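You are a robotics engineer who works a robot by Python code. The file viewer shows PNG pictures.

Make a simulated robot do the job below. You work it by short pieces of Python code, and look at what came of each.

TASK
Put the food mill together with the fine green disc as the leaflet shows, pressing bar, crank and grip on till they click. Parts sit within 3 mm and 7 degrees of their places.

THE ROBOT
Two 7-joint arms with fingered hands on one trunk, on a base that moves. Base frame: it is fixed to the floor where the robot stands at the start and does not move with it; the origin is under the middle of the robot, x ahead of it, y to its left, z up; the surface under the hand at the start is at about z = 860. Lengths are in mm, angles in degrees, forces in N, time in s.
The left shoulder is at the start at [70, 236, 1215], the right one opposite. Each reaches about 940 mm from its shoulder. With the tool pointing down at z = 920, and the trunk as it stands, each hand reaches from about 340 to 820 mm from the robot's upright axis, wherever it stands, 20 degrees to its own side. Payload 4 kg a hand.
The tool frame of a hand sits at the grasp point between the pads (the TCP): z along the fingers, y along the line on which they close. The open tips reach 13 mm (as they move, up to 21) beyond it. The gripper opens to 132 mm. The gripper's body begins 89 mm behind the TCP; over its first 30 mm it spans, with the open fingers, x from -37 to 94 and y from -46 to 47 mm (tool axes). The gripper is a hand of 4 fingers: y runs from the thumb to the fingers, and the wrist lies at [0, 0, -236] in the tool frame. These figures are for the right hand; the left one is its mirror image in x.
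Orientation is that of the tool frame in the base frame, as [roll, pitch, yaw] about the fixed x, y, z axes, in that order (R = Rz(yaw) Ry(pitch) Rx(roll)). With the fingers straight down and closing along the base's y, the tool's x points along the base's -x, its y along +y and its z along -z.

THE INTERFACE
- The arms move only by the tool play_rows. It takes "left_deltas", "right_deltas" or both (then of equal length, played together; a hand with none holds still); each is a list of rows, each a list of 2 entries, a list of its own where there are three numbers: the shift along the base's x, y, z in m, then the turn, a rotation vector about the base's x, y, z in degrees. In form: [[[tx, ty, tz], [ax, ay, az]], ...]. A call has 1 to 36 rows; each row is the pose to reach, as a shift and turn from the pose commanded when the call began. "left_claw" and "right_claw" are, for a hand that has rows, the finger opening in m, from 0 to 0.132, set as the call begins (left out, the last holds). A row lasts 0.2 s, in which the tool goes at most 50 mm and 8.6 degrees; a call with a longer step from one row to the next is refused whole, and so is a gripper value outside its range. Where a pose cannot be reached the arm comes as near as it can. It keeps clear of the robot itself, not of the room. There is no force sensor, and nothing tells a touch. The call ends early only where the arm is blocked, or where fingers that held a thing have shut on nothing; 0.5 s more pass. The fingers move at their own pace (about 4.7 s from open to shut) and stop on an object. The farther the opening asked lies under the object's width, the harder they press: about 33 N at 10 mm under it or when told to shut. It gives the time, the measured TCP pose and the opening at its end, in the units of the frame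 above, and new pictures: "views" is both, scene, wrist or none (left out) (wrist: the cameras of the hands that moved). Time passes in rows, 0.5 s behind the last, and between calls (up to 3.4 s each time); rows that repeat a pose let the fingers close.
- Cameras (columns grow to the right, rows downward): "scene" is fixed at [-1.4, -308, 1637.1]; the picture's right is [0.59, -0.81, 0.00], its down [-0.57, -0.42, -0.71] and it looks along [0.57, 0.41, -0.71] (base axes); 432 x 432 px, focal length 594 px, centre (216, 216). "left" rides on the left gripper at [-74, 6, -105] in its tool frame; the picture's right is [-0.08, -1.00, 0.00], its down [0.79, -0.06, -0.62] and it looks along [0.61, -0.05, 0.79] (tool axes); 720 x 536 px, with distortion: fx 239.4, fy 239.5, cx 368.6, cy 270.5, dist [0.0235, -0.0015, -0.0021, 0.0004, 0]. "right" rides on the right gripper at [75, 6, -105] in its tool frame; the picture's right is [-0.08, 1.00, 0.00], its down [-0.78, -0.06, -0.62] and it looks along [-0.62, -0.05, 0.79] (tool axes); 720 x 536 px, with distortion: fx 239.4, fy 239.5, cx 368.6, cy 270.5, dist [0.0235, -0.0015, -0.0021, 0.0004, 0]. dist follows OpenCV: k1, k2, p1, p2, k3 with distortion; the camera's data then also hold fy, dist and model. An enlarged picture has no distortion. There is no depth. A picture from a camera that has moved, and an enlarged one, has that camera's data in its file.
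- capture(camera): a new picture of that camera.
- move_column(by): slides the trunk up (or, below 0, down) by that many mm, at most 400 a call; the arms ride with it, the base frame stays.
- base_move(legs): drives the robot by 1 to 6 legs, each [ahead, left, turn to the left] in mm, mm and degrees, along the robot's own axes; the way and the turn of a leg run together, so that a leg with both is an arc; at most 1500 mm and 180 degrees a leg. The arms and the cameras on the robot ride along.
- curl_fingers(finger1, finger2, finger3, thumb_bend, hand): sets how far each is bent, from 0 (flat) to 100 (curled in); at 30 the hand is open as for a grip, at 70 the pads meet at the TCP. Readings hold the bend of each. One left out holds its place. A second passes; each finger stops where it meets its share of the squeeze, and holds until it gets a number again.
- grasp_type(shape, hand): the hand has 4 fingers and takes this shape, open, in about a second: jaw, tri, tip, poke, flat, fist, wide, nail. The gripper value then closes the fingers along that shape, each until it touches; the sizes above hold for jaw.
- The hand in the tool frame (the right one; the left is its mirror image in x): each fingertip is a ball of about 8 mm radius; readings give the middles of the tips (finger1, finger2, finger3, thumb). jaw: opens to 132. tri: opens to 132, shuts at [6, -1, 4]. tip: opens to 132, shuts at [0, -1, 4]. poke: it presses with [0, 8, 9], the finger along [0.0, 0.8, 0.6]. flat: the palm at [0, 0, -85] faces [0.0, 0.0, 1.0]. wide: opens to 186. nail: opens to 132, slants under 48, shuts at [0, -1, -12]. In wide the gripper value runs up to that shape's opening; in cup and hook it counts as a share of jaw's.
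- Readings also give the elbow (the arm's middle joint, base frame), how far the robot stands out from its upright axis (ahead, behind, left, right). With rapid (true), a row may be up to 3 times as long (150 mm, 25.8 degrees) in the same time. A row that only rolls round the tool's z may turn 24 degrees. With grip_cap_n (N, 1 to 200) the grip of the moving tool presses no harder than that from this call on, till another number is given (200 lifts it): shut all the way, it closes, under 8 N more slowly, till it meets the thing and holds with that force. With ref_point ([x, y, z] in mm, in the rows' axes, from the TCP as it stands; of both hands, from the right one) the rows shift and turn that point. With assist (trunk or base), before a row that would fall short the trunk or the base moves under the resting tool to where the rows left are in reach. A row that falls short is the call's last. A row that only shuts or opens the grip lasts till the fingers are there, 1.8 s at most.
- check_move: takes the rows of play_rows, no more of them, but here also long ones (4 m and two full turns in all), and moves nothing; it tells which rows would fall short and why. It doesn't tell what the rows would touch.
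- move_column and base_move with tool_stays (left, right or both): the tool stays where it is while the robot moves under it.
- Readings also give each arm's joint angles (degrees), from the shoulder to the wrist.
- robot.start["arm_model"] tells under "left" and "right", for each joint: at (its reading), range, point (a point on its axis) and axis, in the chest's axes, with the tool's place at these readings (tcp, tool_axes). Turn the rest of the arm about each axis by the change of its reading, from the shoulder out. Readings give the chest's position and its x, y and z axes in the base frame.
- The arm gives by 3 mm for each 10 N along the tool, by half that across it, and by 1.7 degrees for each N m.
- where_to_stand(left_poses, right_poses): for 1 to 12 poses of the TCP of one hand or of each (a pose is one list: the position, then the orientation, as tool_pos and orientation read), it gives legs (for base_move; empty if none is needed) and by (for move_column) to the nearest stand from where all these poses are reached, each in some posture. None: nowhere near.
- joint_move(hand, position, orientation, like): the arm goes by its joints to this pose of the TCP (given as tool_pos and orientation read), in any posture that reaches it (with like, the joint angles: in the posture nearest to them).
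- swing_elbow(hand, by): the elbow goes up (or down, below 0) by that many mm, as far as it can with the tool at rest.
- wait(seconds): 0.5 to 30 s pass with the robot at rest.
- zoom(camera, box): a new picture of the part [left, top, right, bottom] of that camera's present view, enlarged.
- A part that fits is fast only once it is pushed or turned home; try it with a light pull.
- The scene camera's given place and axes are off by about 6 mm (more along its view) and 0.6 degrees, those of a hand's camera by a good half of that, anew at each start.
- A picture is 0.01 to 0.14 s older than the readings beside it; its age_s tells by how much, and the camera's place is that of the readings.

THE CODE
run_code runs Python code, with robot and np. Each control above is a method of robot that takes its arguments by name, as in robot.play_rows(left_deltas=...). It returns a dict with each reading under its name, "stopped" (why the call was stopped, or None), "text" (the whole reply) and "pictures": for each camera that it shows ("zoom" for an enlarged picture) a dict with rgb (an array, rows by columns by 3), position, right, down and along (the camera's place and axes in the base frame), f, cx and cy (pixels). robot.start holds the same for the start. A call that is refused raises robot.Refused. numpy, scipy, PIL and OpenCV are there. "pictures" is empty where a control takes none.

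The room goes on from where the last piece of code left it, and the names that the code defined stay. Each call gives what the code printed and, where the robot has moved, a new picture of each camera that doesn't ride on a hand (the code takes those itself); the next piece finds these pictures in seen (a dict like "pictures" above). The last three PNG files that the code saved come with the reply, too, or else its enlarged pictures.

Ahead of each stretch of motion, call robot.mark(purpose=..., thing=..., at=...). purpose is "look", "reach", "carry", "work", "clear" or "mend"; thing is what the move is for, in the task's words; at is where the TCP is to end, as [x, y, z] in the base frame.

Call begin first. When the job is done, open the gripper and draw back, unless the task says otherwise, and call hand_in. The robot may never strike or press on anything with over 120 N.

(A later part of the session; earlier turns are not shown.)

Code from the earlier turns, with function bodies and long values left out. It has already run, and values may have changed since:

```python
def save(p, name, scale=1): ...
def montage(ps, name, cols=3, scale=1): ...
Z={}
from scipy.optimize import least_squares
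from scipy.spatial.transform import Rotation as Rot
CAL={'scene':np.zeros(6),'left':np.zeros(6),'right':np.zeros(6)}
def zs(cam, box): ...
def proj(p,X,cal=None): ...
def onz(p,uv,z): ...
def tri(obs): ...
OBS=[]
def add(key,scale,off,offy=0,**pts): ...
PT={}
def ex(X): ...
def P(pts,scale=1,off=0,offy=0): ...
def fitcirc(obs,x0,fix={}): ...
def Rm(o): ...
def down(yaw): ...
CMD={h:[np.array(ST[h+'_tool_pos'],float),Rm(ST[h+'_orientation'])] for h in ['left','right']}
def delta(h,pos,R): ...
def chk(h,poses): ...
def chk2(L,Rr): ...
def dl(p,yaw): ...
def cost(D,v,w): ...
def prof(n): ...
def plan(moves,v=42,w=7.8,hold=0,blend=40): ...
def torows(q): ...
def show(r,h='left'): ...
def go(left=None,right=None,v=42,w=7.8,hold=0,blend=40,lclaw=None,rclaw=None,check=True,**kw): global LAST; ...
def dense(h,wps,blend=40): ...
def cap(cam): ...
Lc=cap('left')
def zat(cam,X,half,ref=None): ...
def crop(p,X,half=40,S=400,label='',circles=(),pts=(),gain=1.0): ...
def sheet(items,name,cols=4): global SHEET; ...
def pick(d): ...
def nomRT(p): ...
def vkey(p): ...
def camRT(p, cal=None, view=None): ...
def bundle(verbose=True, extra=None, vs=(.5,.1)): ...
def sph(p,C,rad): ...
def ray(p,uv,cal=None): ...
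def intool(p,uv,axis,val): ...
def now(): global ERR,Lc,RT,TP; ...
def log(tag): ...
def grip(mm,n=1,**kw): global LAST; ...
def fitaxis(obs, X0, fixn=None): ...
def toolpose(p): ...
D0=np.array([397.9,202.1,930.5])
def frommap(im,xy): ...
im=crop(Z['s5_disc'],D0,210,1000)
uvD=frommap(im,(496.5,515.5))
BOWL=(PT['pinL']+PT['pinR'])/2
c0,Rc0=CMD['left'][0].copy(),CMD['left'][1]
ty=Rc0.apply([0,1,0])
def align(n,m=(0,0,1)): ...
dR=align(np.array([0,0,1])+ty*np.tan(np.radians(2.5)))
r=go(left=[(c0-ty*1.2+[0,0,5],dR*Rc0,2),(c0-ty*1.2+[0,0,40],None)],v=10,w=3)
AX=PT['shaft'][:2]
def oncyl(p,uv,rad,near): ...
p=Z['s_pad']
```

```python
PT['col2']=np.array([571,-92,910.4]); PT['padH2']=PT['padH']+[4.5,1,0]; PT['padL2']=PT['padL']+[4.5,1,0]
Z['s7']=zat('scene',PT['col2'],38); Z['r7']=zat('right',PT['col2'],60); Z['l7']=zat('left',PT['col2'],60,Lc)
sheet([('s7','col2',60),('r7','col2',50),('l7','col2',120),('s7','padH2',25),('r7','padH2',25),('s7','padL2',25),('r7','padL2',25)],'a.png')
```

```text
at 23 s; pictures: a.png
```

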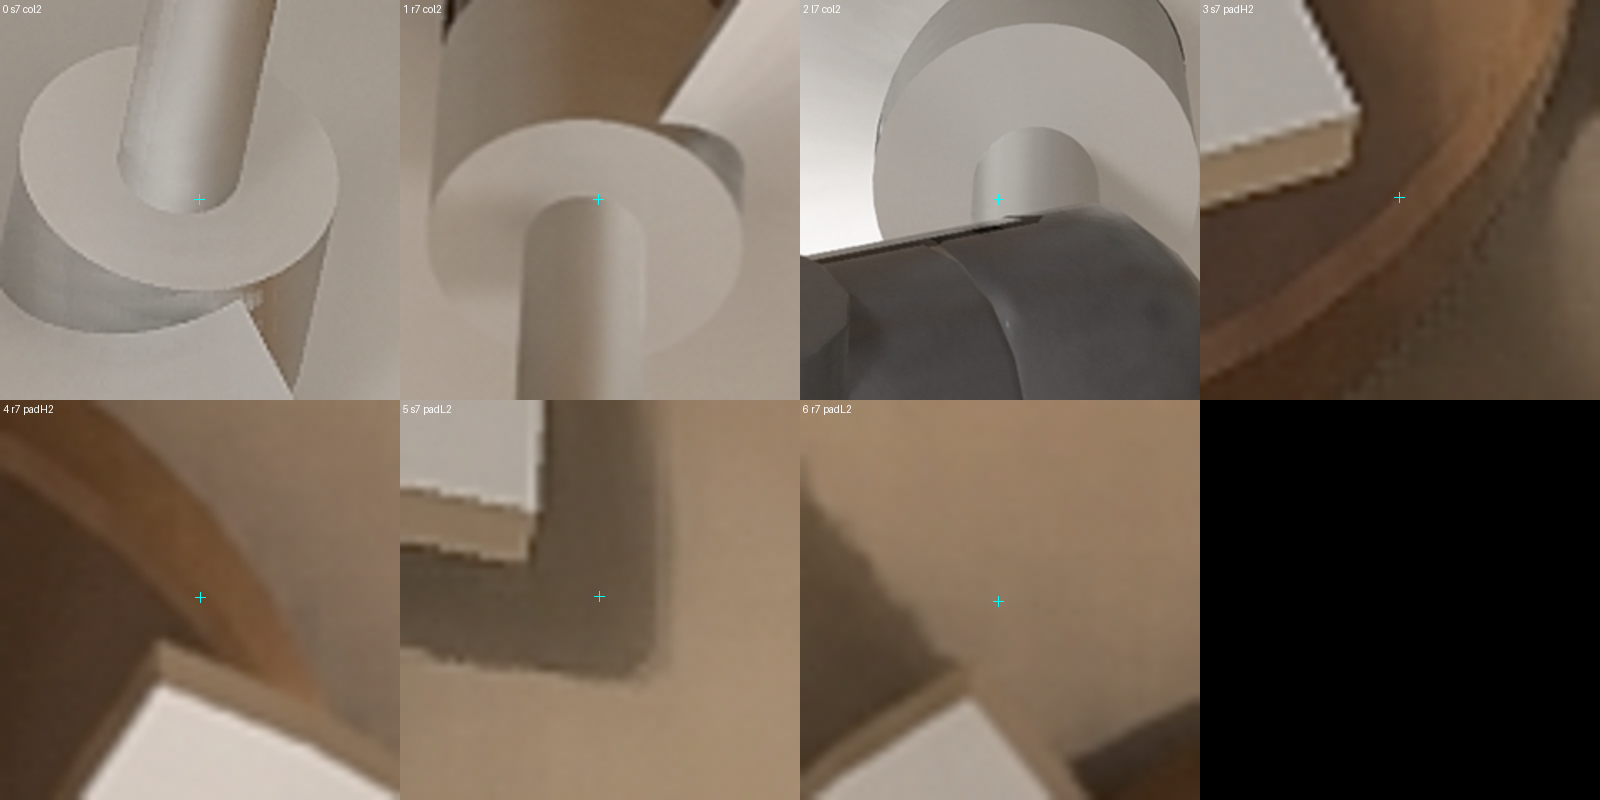

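```python
pick({0:(179,166),1:(585,243),2:(1035,190),3:(1360,113),4:(161,685),5:(537,509),6:(971,699)})
bundle(extra=ex,vs=(.7,.08),verbose=False)
C=PT['col2']; print(C,PT['padH2'],PT['padL2'],CAL)
az=lambda v: np.degrees(np.arctan2(v[1],v[0]))
print(az(PT['padH2']-C),az(PT['padL2']-C),az(PT['pinR']-PT['pinL']))
def tilted(yaw,t):
    R=down(yaw); ty=R.apply([0,1,0]); return Rot.from_rotvec(np.radians(t)*np.cross(ty,[0,0,1]))*R
yaw=(az(PT['padH2']-C)+az(PT['padL2']-C))/2+90-1; print(yaw); YAWP=yaw
Rg=tilted(yaw,4); ty=down(yaw).apply([0,1,0])
tg=np.array([C[0],C[1],910.0])-ty*1.8
robot.mark(purpose='mend',thing='paddle',at=[float(v) for v in tg])
tg=tg-[-2.9,0.6,1.4]
c0=CMD['left'][0].copy()
r=go(left=[([tg[0],tg[1],c0[2]+3],tilted(60,3),2),([tg[0],tg[1],930],Rg,8),(tg,None)],v=14,lclaw=42)
now(); log('collar')
p=zat('left',TP,130,Lc); Z['l8']=p
crop(p,TP,270,1080,circles=[(C,13),(C+[0,0,66],2.6)],pts=[TP+RT@[0,1.5,4.3]+[0,0,976.8-TP[2]+4.3]],gain=1.4).save('a.png')
save(zat('right',C,60),'b.png',1.5); save(zat('scene',C,40),'c.png',2)
```

```text
[572.54 -89.12 911.3 ] [ 540.52 -130.13  909.89] [ 591.94 -137.25  879.96] {'scene': array([-3.63, -2.58,  7.62, -0.12, -0.08, -0.16]), 'left': array([-2.38,  2.05, -0.22,  0.44,  0.21,  0.02]), 'right': array([-0.05, -1.89,  0.65, -0.24, -0.02, -0.27])}
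-127.97600156981278 -68.04200431902642 -83.99184568133363
-9.009002944419592
t 27.4 stopped None | left [571.7, -91.9, 910.3] [176.0, 0.0, 170.9] cmd [575.16 -91.5  908.6 ] gap 41.9 tips [[-22.9, 29.9, 5.5], [-0.3, 28.7, 6.5], [23.1, 28.8, 5.1], [-0.2, -30.6, 3.0]] bend [57.0, 57.0, 57.0, 57.0] q [109.2, -17.4, -125.9, 60.9, -65.0, 34.3, -109.7]
tool [572.65 -91.57 907.61] err [-2.5  -0.07 -0.99] rot err [-0.12  0.15 -0.04]
at 27 s; pictures: scene, a.png, b.png, c.png
```

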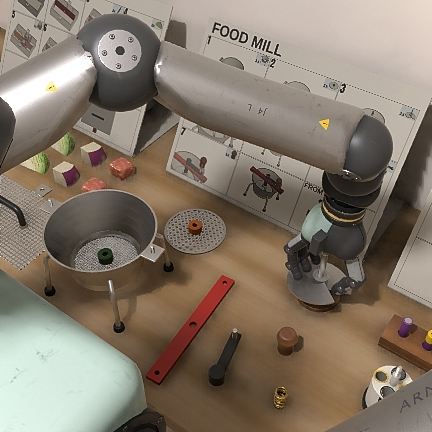

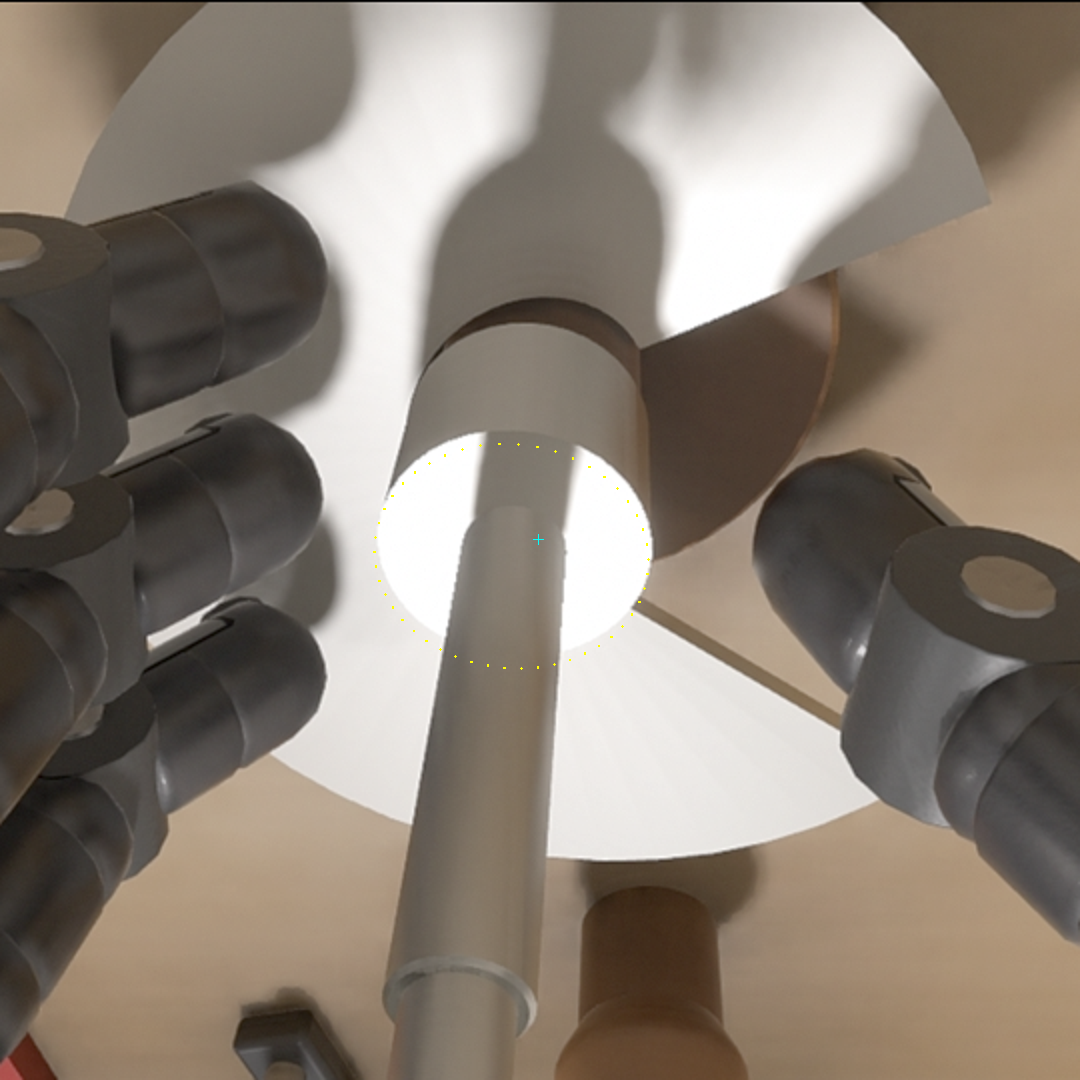

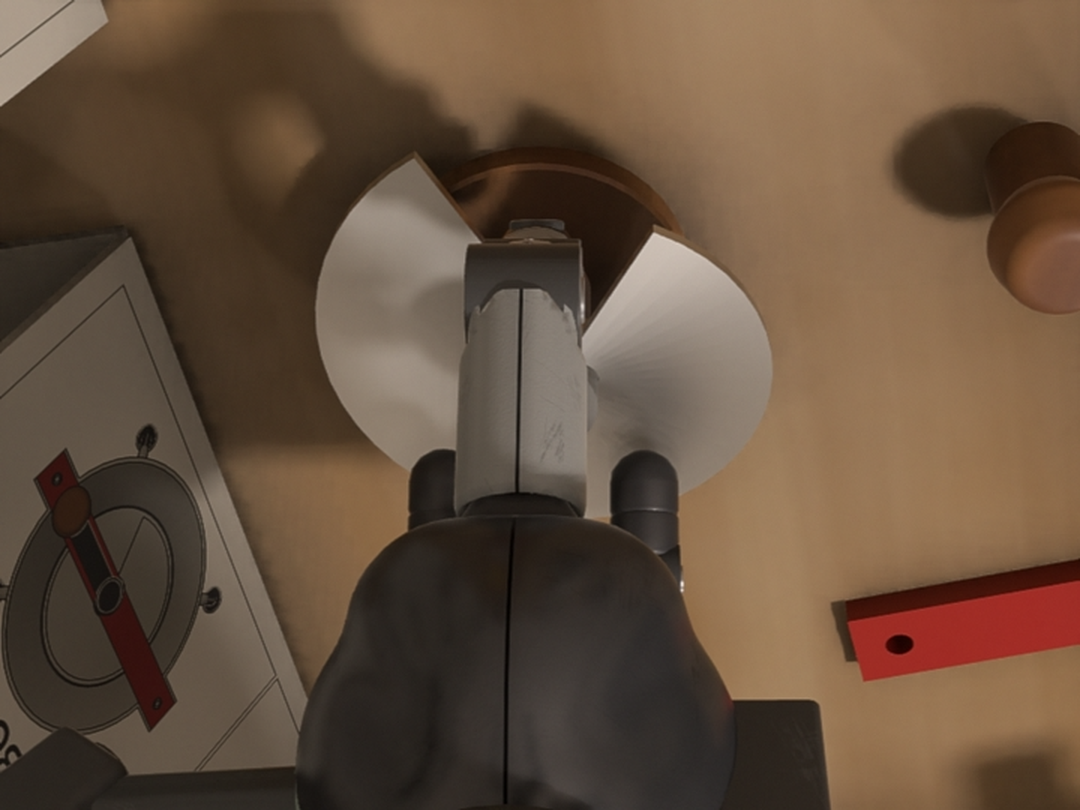

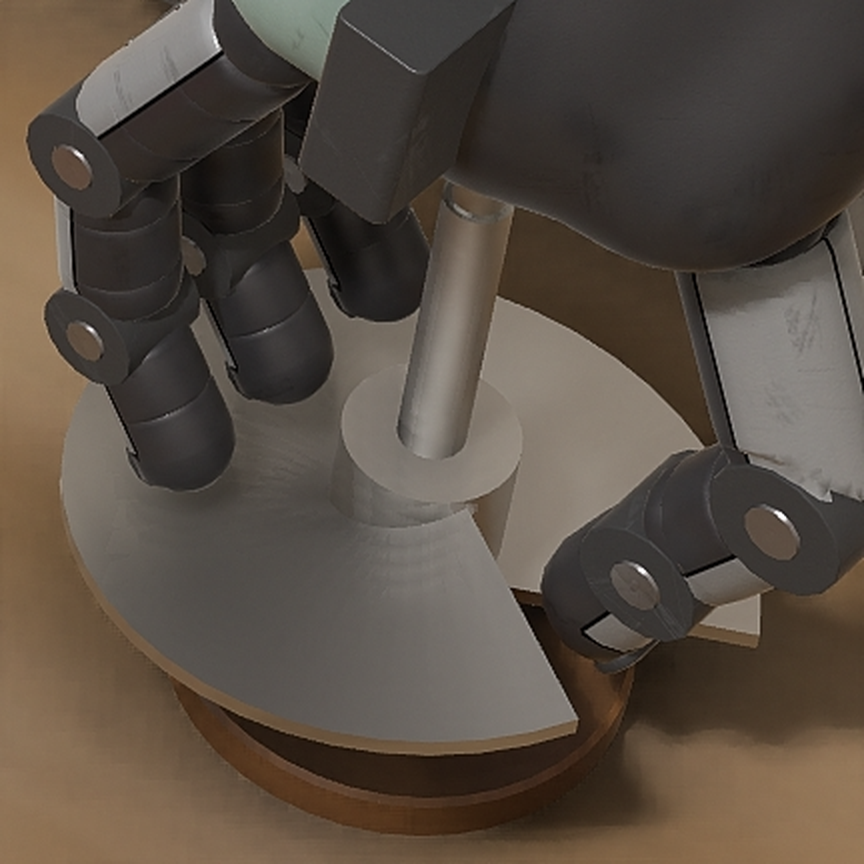

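```python
im=crop(Z['l8'],TP,270,1080); OBS.append(('l8','col2',frommap(im,(515,544)))); OBS.append(('l8','padL2',frommap(im,(991,203))))
r=grip(14,grip_cap_n=25)
now(); log('collar')
p=zat('left',TP,130,Lc)
crop(p,TP,270,1080,circles=[(C,13)],gain=1.2).save('a.png')
s=zat('scene',C,40); crop(s,C,216,1080,circles=[(C,13),(C+[0,0,51.5],5)],pts=[PT['padH2'],PT['padL2']]).save('b.png')
```

```text
t 28.9 stopped None | left [570.6, -92.5, 909.3] [176.0, -0.1, 170.9] cmd [575.16 -91.5  908.6 ] gap 17.7 tips [[-22.3, 5.4, 0.9], [-0.8, 22.2, 7.4], [22.9, 9.3, 1.4], [0.0, -15.0, 2.3]] bend [72.0, 61.0, 71.0, 65.0] q [109.3, -17.4, -125.9, 60.8, -65.1, 34.5, -109.8]
tool [571.7  -90.99 909.28] err [-3.45  0.51  0.68] rot err [0.08 0.17 0.02]
at 29 s; pictures: scene, a.png, b.png
```

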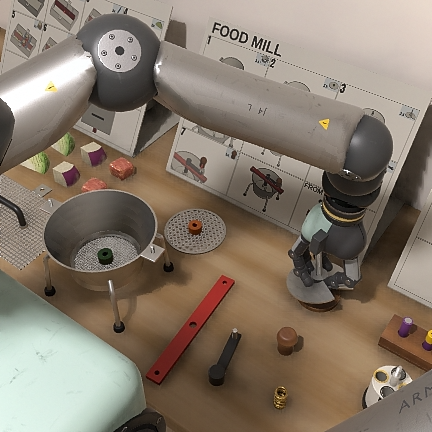

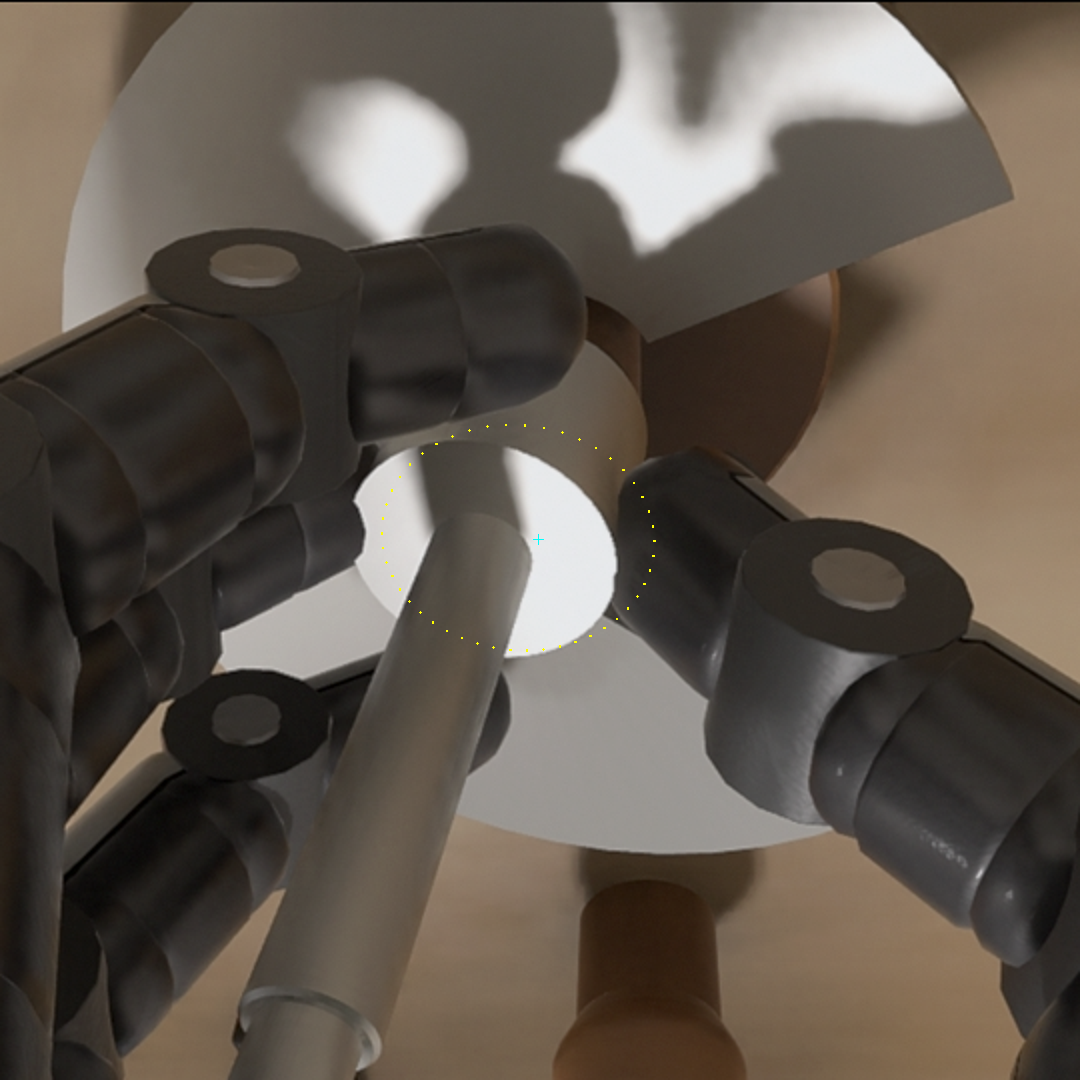

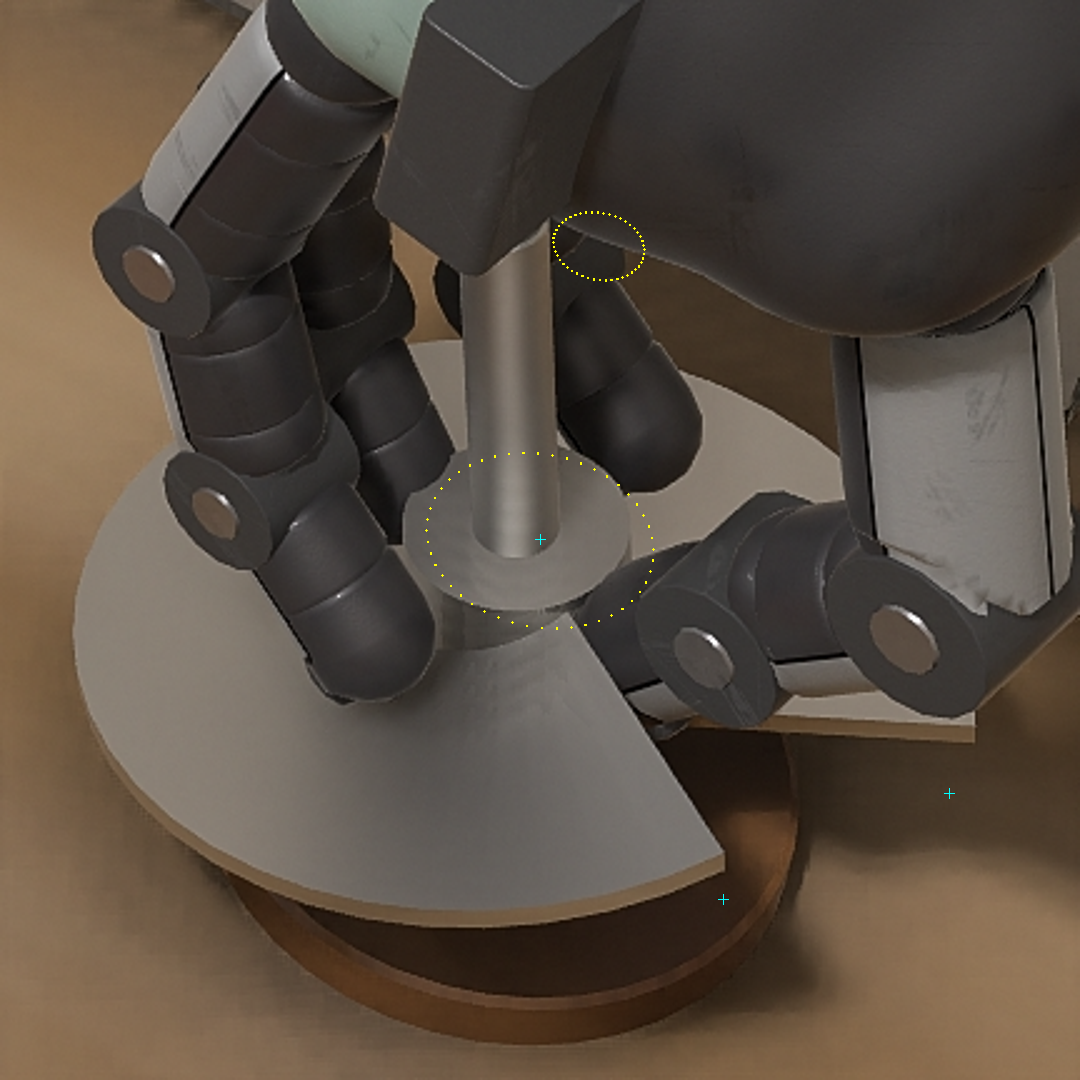

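```python
robot.mark(purpose='carry',thing='paddle',at=[396,198,947])
c0=CMD['left'][0].copy()
r=go(left=[(c0-ty*2.3+[0,0,3],tilted(YAWP,11),2),(c0-ty*2.3+[0,0,32],None)],v=9,w=3.5)
now()
p=zat('left',TP,130,Lc); Z['l9']=p
crop(p,TP,270,1080,gain=1.2).save('a.png')
s=zat('scene',C+[0,0,15],45); Z['s9']=s; save(s,'b.png',2)
q=zat('right',C+[0,0,15],60); Z['r9']=q; save(q,'c.png',1.5)
```

```text
Traceback (most recent call last):
  File "code30", line 4, in <module>
    r=go(left=[(c0-ty*2.3+[0,0,3],tilted(YAWP,11),2),(c0-ty*2.3+[0,0,32],None)],v=9,w=3.5)
  File "code9", line 43, in go
    if not c.startswith('every row is in reach'): raise RuntimeError(c)
                                                  ^^^^^^^^^^^^^^^^^^^^^
RuntimeError: left hand would fall short: row 4, 5, 6, 7 (row 4: joint 2, 5 at its end (1 is at the shoulder); short by 5.0 mm and 1.0 degrees; no clear posture reaches the last pose from here; it does with the base 100.0 mm ahead and 0.0 to the left; it does with the tool turned by [-15.0, 2.0, 0.0] degrees about the base axes; with assist the robot looks for a place from which the rows are in reach)
left fingertips at the last pose, as now bent (base frame): [[596.0, -91.0, 941.0], [576.0, -71.0, 939.0], [551.0, -81.0, 941.0], [570.0, -107.0, 936.0]]
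at 29 s; pictures: scene
```

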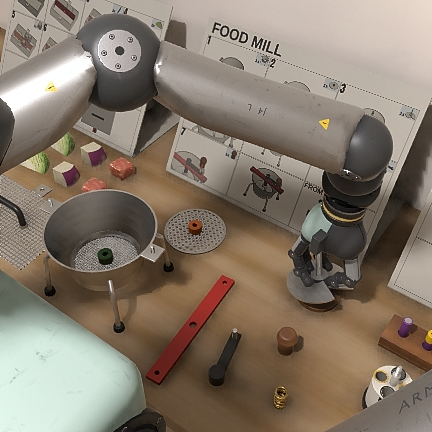

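```python
def ok(wps,**kw):
    rows=plan({'left':wps},**kw); t=robot.check_move(left_deltas=torows(rows['left']))['text']; return t.startswith('every row is in reach')
for tl in [9,8,7,6,5]:
    wp=[(c0-ty*(tl-4)*.33+[0,0,3],tilted(YAWP,tl),2),(c0-ty*(tl-4)*.33+[0,0,18],None,4),(c0+[-2,3,32],None)]
    if ok(wp,v=9,w=3.5): break
print(tl)
r=go(left=wp,v=9,w=3.5)
now()
p=zat('left',TP,130,Lc); Z['l9']=p
crop(p,TP,270,1080,gain=1.2).save('a.png')
s=zat('scene',C+[0,0,15],45); Z['s9']=s; save(s,'b.png',2)
q=zat('right',C+[0,0,15],60); Z['r9']=q; save(q,'c.png',1.5)
```

```text
9
t 31.3 stopped None | left [573.1, -88.9, 942.0] [170.9, -0.2, 171.1] cmd [573.16 -88.5  940.6 ] gap 16.6 tips [[-23.5, 8.9, 3.4], [-0.1, 19.8, 5.9], [22.4, 9.9, 3.8], [0.6, -17.5, 3.2]] bend [70.0, 62.0, 70.0, 64.0] q [110.8, -21.7, -125.0, 54.5, -74.7, 36.3, -116.0]
tool [572.   -88.49 940.06] err [-1.15  0.01 -0.54] rot err [0.05 0.07 0.1 ]
at 31 s; pictures: scene, a.png, b.png, c.png
```

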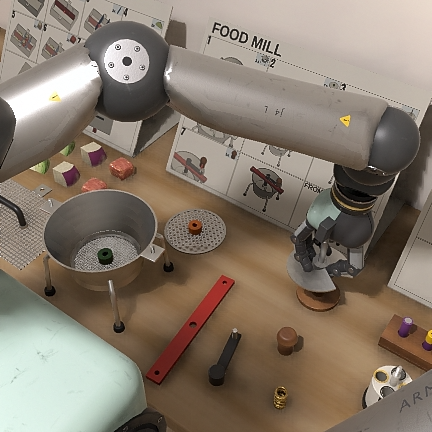

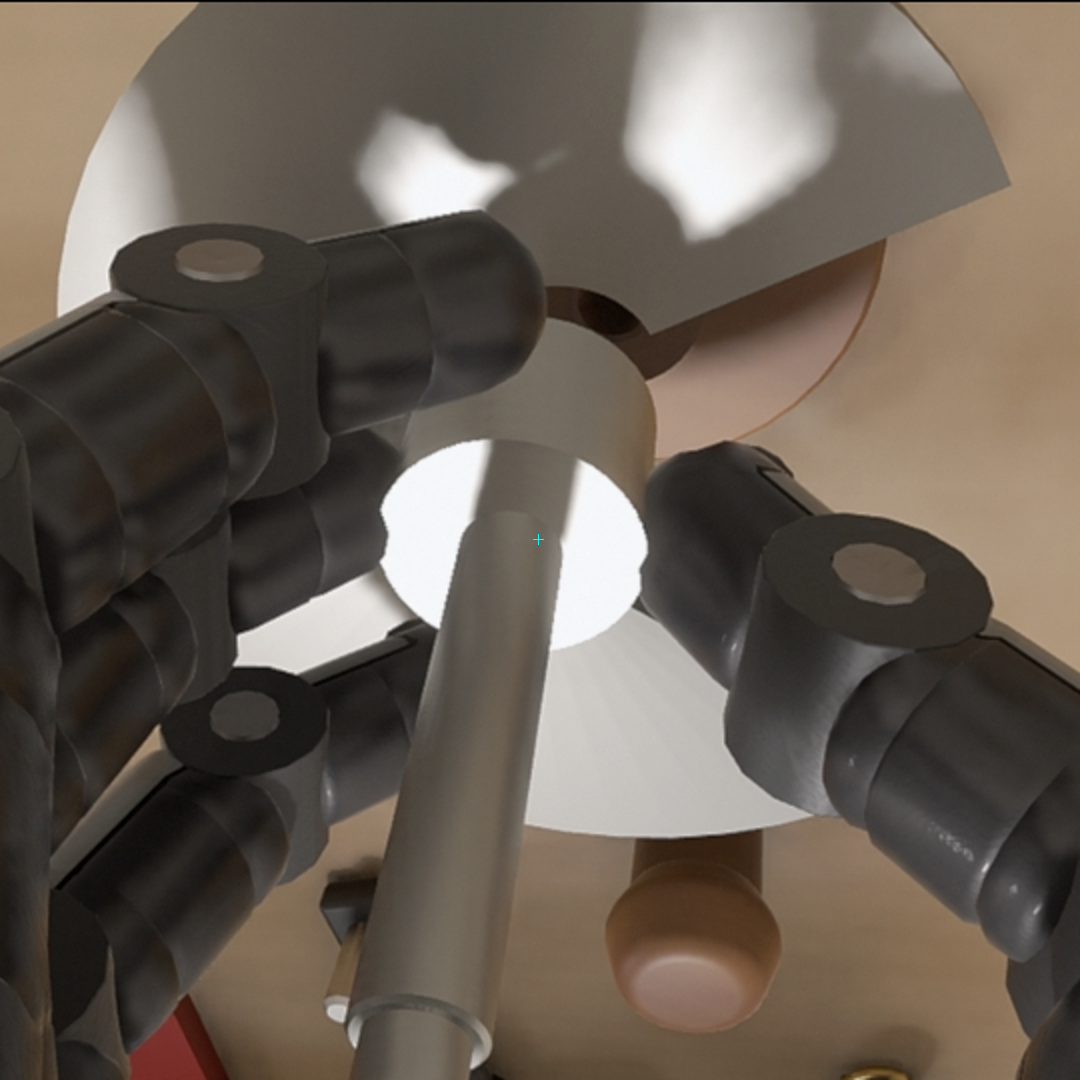

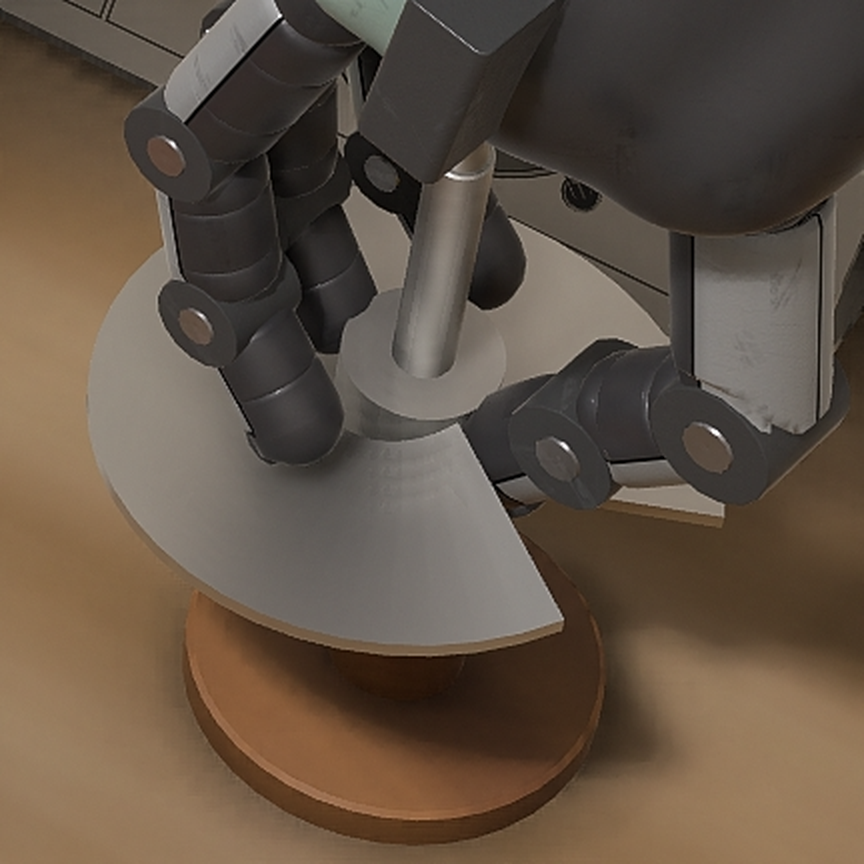

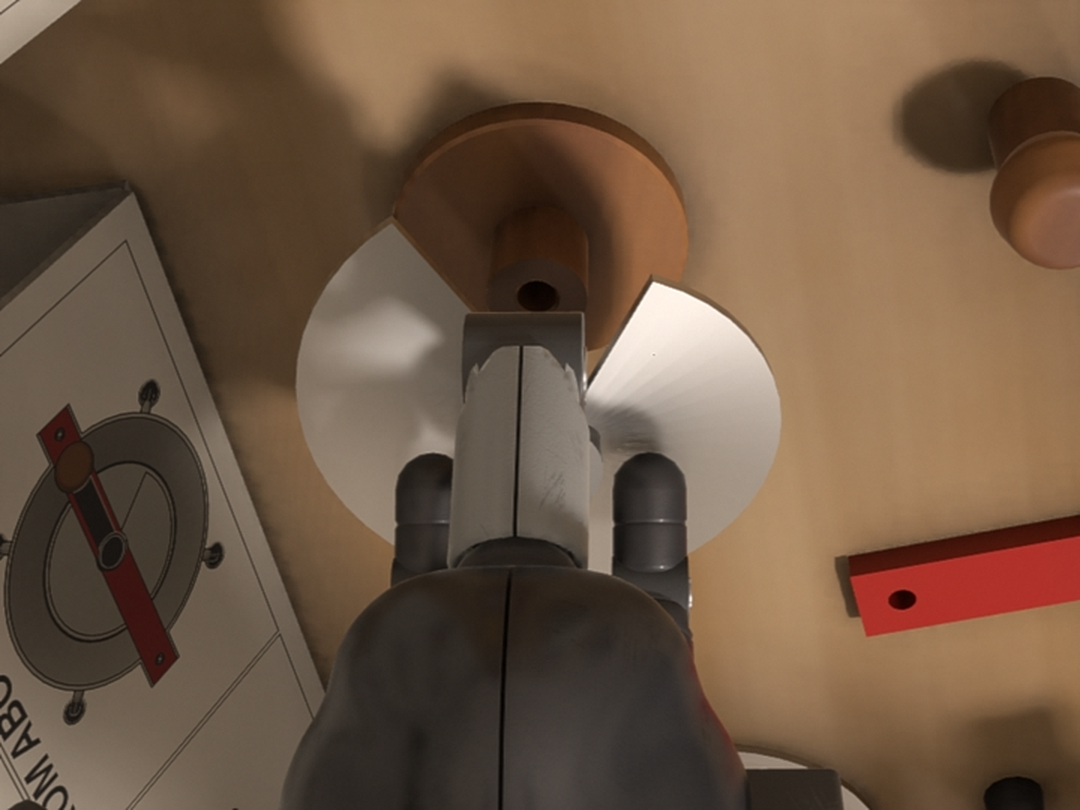

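```python
bundle(extra=ex,vs=(.7,.08),verbose=False); print(CAL); C=PT['col2']; print(C,PT['padL2']-C,PT['padH2']-C,PT['shaft'][2]-C[2])
def fitrigid(obs,X0,R0_,prior=0.02,verbose=True):
    # obs: (pic, uv, model point) or (pic, uv, ('circ',centre,r)) or (pic, uv, ('cyl',centre,r)); left pictures get a free shift of about 0.7 mm
    def res(v):
        X=v[:3]; R=(Rot.from_rotvec(np.radians(v[3:6]))*R0_).as_matrix(); out=[]
        for p,uv,m in obs:
            t,d=ray(p,np.atleast_2d(uv))
            if p['cam']=='left': t=t+v[6:9]
            if isinstance(m[0],str):
                Cc=X+R@np.array(m[1],float); n=R[:,2]
                if m[0]=='circ':
                    Y=t+d*(((Cc-t)@n)/(d@n))[:,None]; out.append(np.linalg.norm(Y-Cc,axis=1)-m[2])
                elif m[0]=='line':
                    w=np.cross(d,R@np.array(m[2],float)); w/=np.linalg.norm(w,axis=1,keepdims=True); out.append(w@(Cc-t))
                else:
                    w=np.cross(d,n); w/=np.linalg.norm(w,axis=1,keepdims=True); out.append(np.abs(w@(Cc-t))-m[2])
            else: out.append(np.cross(X+R@np.array(m,float)-t,d).ravel())
        res.parts=out
        return np.concatenate([o/.2 for o in out]+[v[3:6]*prior,v[6:9]/.8])
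    s=least_squares(res,list(X0)+[0]*6); res(s.x); R=Rot.from_rotvec(np.radians(s.x[3:6]))*R0_
    sd=np.sqrt(np.diag(np.linalg.pinv(s.jac.T@s.jac)))
    if verbose: print('X',s.x[:3],'tilt',np.degrees(R.apply([0,0,1])[:2]),'yaw',round(az(R.apply([1,0,0])),2),'left shift',s.x[6:9],'sd',sd[:6],'\n res',[round(float(np.abs(o).max()),2) for o in res.parts])
    return s.x[:3],R,s.x[6:9]
Rz=lambda a: Rot.from_euler('z',a,degrees=True)
PADL=[52,0,-31.3]; PADH=[26,-45,-1.5]
im=crop(Z['l9'],TP,270,1080); fm=lambda xy: frommap(im,xy)
obs=[(Z['l9'],fm((513,546)),[0,0,0]),(Z['l9'],fm((1011,184)),PADL),(Z['l9'],fm([(350,985),(497,1010),(420,690),(538,730)]),('cyl',[0,0,0],5)),
 (Z['s9'],P((424,354),2),[0,0,0]),(Z['s9'],P((564,622),2),PADH),(Z['s9'],P((724,516),2),PADL),(Z['s9'],P([(492,180),(419,212)],2),('cyl',[0,0,0],5)),(Z['r9'],P((392,222),1.5),PADL),(Z['r9'],P((654,281),1.5),PADH)]
X,R,sh=fitrigid(obs,TP,Rz(-68))
TPt=TP+sh; print('in hand',(X-TPt)@RT)
dR=Rz(-84)*R.inv(); Rn=dR*CMD['left'][1]; print(np.degrees(dR.as_rotvec()))
BOWL=(PT['pinL']+PT['pinR'])/2
tg=np.array([BOWL[0],BOWL[1],1040])+dR.apply(TPt-X)-[-1.3,1.2,.4]; print(tg)
c0=CMD['left'][0].copy()
wp=[([c0[0]-25,c0[1]+55,1045],Rz(10)*Rn,60),(tg+[0,0,4],Rn,14),(tg+[0,0,-72],None)]
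print(ok(wp,v=30))
```

```text
{'scene': array([-3.62, -2.5 ,  6.86, -0.13, -0.07, -0.15]), 'left': array([-2.44,  2.17, -0.31,  0.44,  0.22,  0.03]), 'right': array([-0.29, -2.17,  0.47, -0.23, -0.03, -0.25])}
[573.15 -89.23 910.16] [ 19.24 -48.29 -31.12] [-32.18 -41.11  -1.24] 66.45769287332666
X [572.51 -85.65 942.92] tilt [-4.74 -1.79] yaw -66.15 left shift [-0.01  0.43  0.69] sd [0.2  0.12 0.24 0.13 0.24 0.2 ] 
 res [0.21, 0.19, 0.21, 0.23, 0.29, 0.07, 0.2, 0.31, 0.37]
in hand [-0.14  2.77 -1.75]
[ -1.04   4.99 -17.85]
[ 397.78  198.56 1037.56]
True
at 31 s; pictures: scene
```

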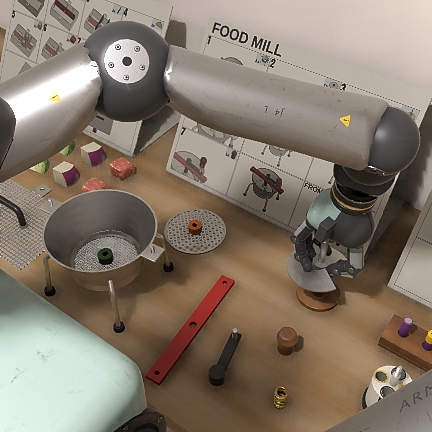

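```python
wp=[([c0[0]-25,c0[1]+55,1048],Rz(10)*Rn,60),(tg+[0,0,8],Rn,14),(tg+[0,0,-55],None)]
r=go(left=wp,v=30)
now(); log('pad over')
p=zat('left',TP+RT@[-8,0,0],170,Lc); Z['l10']=p; save(p,'a.png',2)
s=zat('scene',TP-[0,0,10],48); Z['s10']=s; save(s,'b.png',2)
q=zat('right',TP,60); Z['r10']=q; save(q,'c.png',2)
```

```text
t 35.7 stopped None | left [394.6, 199.4, 984.4] [173.7, -4.4, 153.3] cmd [397.78 198.56 982.56] gap 16.6 tips [[-23.2, 10.4, 3.1], [-0.1, 19.8, 5.9], [23.1, 10.6, 2.7], [0.6, -17.5, 3.2]] bend [70.0, 62.0, 69.0, 64.0] q [132.7, 34.0, -124.0, 132.4, -69.4, 21.6, -116.7]
tool [393.43 199.06 982.76] err [-4.35  0.5   0.2 ] rot err [-0.21  0.07  0.3 ]
at 36 s; pictures: scene, a.png, b.png, c.png
```

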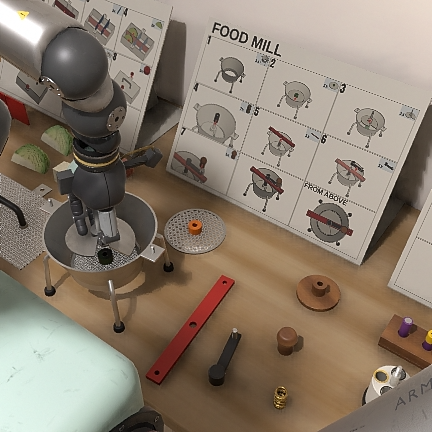

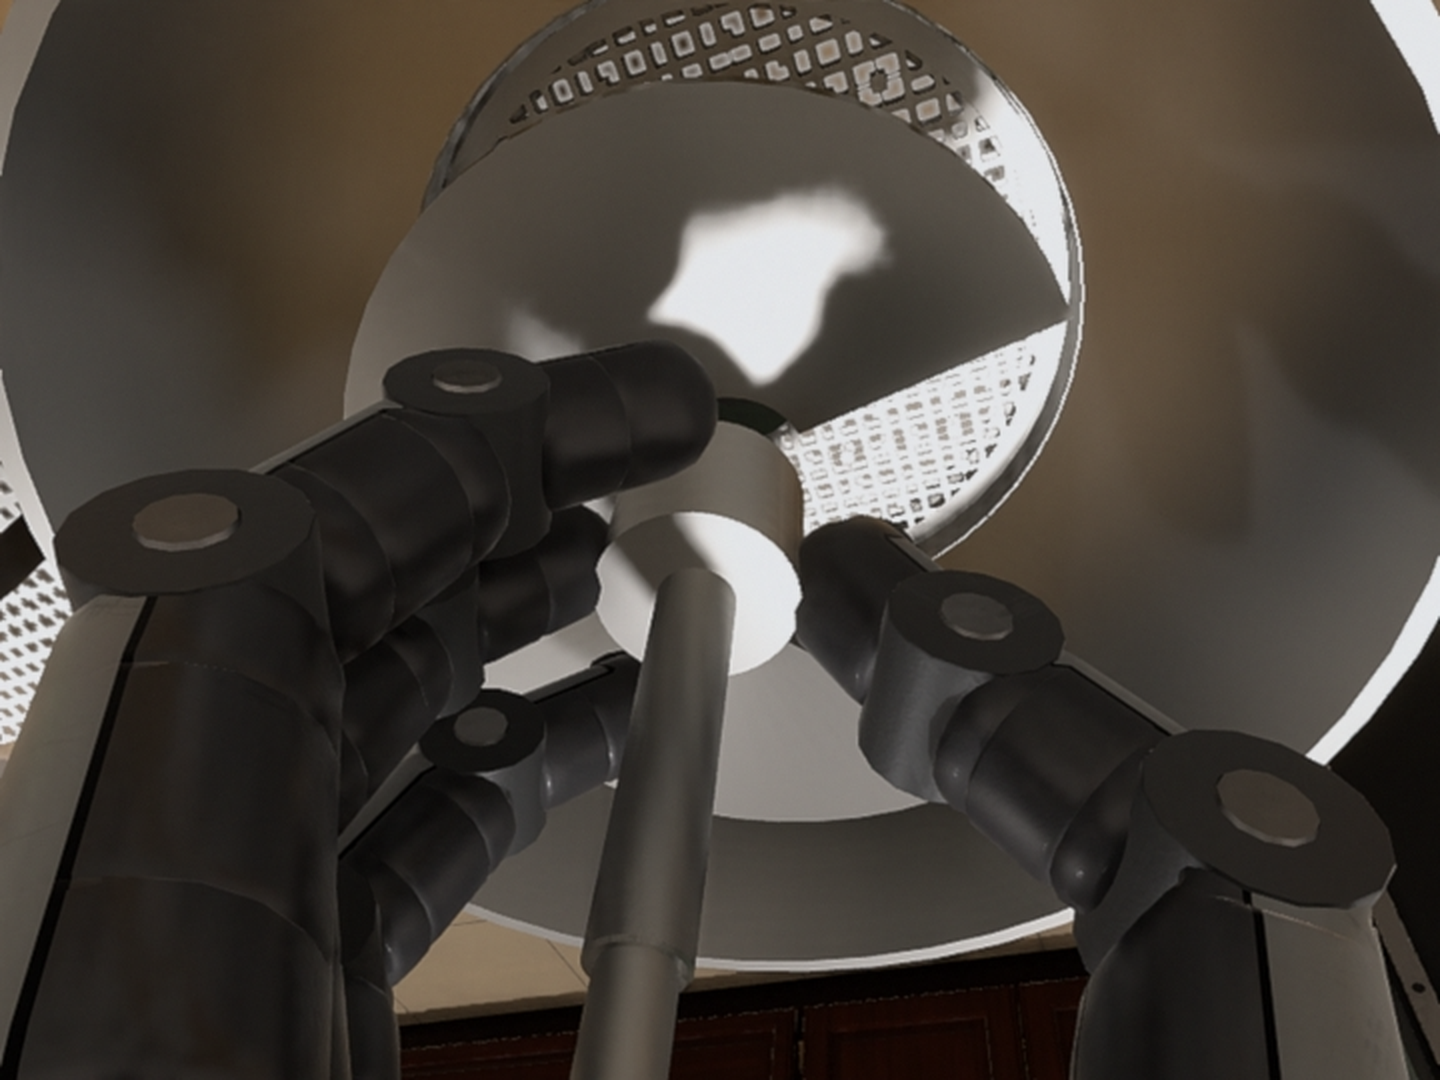

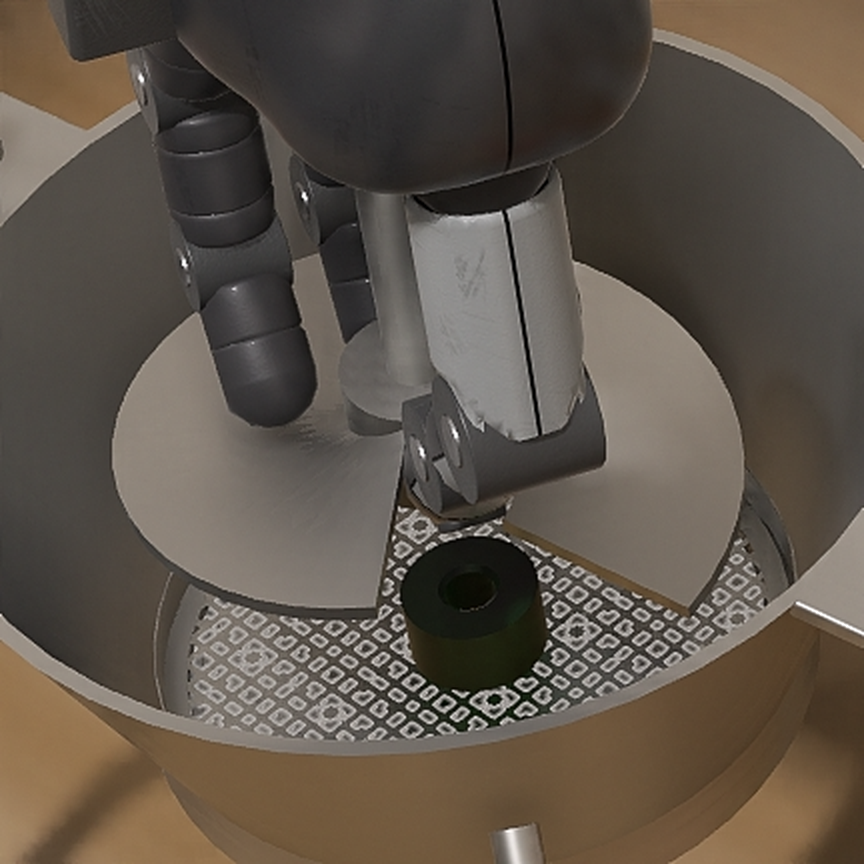

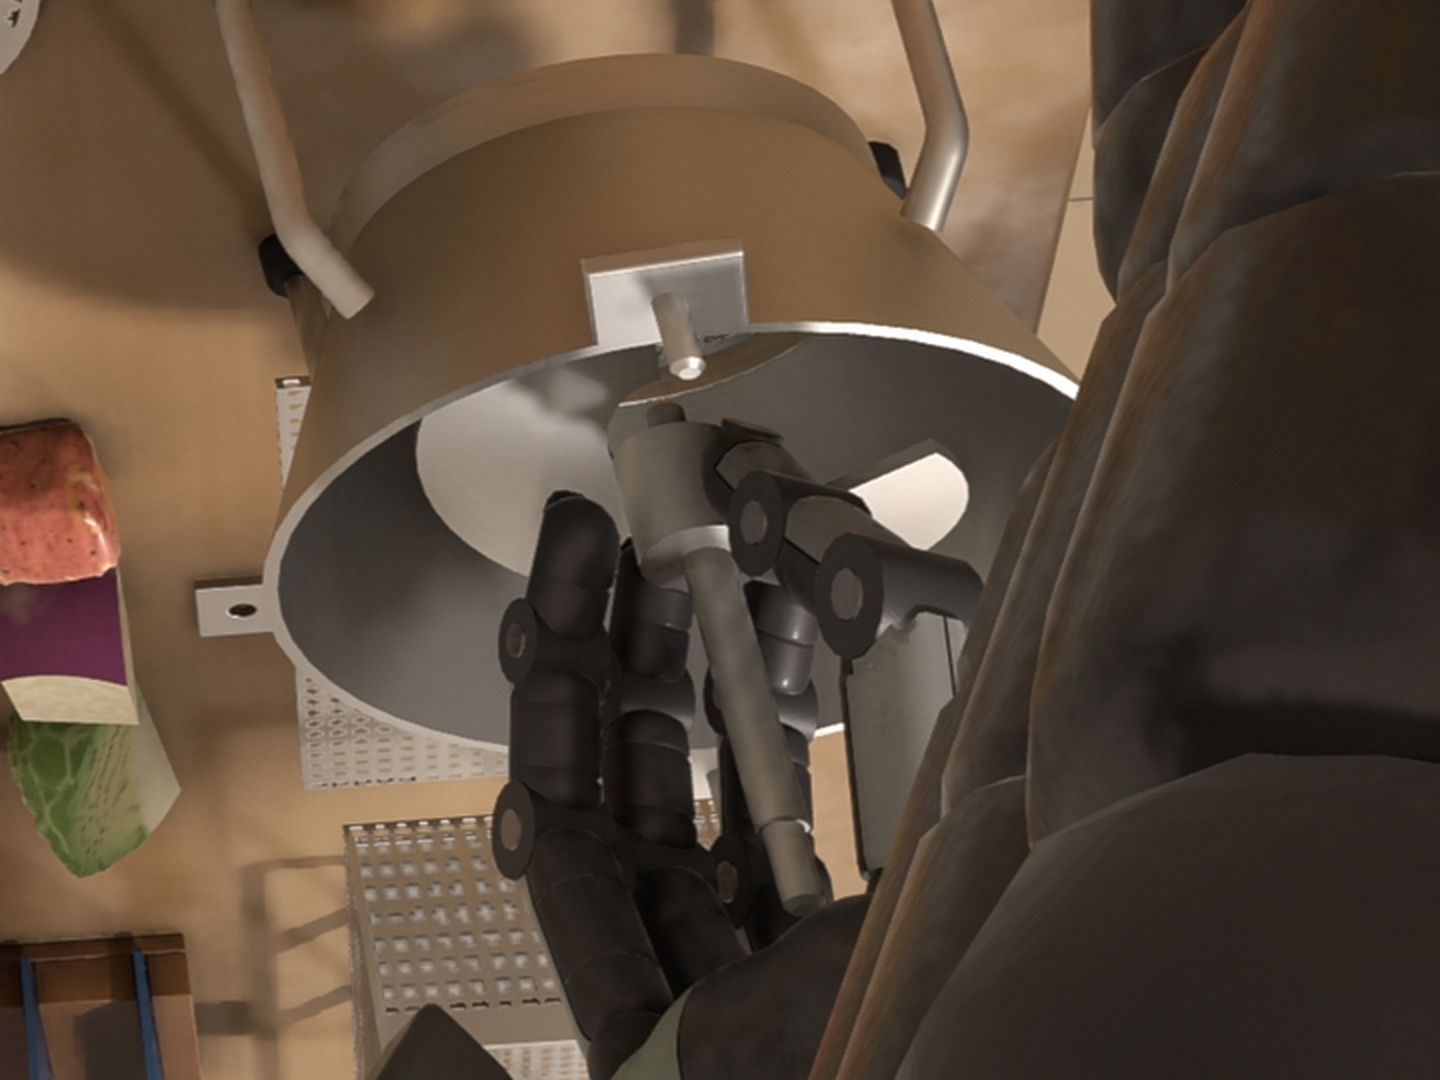

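```python
PADL=[52,0,-31.1]; PADH=[26,-45,-1.3]
l,s,q=Z['l10'],Z['s10'],Z['r10']
obs=[(l,P((699,595),2),[0,0,0]),(l,P((1067,318),2),PADL),(l,P([(583,945),(698,955),(640,690),(726,700)],2),('cyl',[0,0,0],5)),
(s,P((376,607),2),PADH),(s,P((690,608),2),PADL),(s,P([(339,372),(377,321),(365,410)],2),('circ',[0,0,0],13)),(s,P([(356,200),(384,365)],2),('cyl',[0,0,0],5)),
(q,P((937,452),2),PADH),(q,P((804,906),2),[0,0,66.5]),(q,P([(687,570),(730,560),(760,822),(809,818)],2),('cyl',[0,0,0],5))]
X,R,sh=fitrigid(obs,TP,Rz(-84))
for z in [927,927.5,928]: print(onz(s,P((470,585),2),z), onz(Z['s5_disc'],uvD,z))
print(BOWL)
print('neck',fitcirc([(Z['s4_disc'],P([(172,850),(205,730),(250,680),(660,603),(740,662),(780,735)],2)),(Z['l4_disc'],P([(520,25),(705,138),(297,165),(380,68),(620,55)],1.5)),(Z['l_bowl'],P([(349,345),(500,478),(670,320),(400,443),(620,428)],1.5))],[399,201,921,55]))
Rr=R.as_matrix()
crop(q,X,120,900,circles=[(X,13,Rr),(X+Rr@[0,0,-21],13,Rr),(X+Rr@[0,0,-29],4,Rr),(X+Rr@[0,0,52],5,Rr)],pts=[PT['pinR']],gain=1.5).save('a.png')
crop(s,X-[0,0,30],140,900,circles=[(X,13,Rr),([BOWL[0],BOWL[1],927.5],12)],gain=2).save('b.png')
```

```text
X [396.52 203.03 983.79] tilt [ 0.32 -1.13] yaw -83.74 left shift [2.82 1.73 0.52] sd [0.09 0.13 0.15 0.15 0.14 0.2 ] 
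 res [0.17, 0.19, 0.29, 0.02, 0.34, 0.36, 0.47, 0.31, 0.41, 1.02]
[397.83 202.59 927.  ] [397.42 202.4  927.  ]
[397.55 202.23 927.5 ] [397.14 202.05 927.5 ]
[397.27 201.88 928.  ] [396.86 201.69 928.  ]
[397.9  201.9  999.69]
neck (array([397.67, 202.14, 920.91,  55.64]), 0.39)
at 36 s; pictures: a.png, b.png
```

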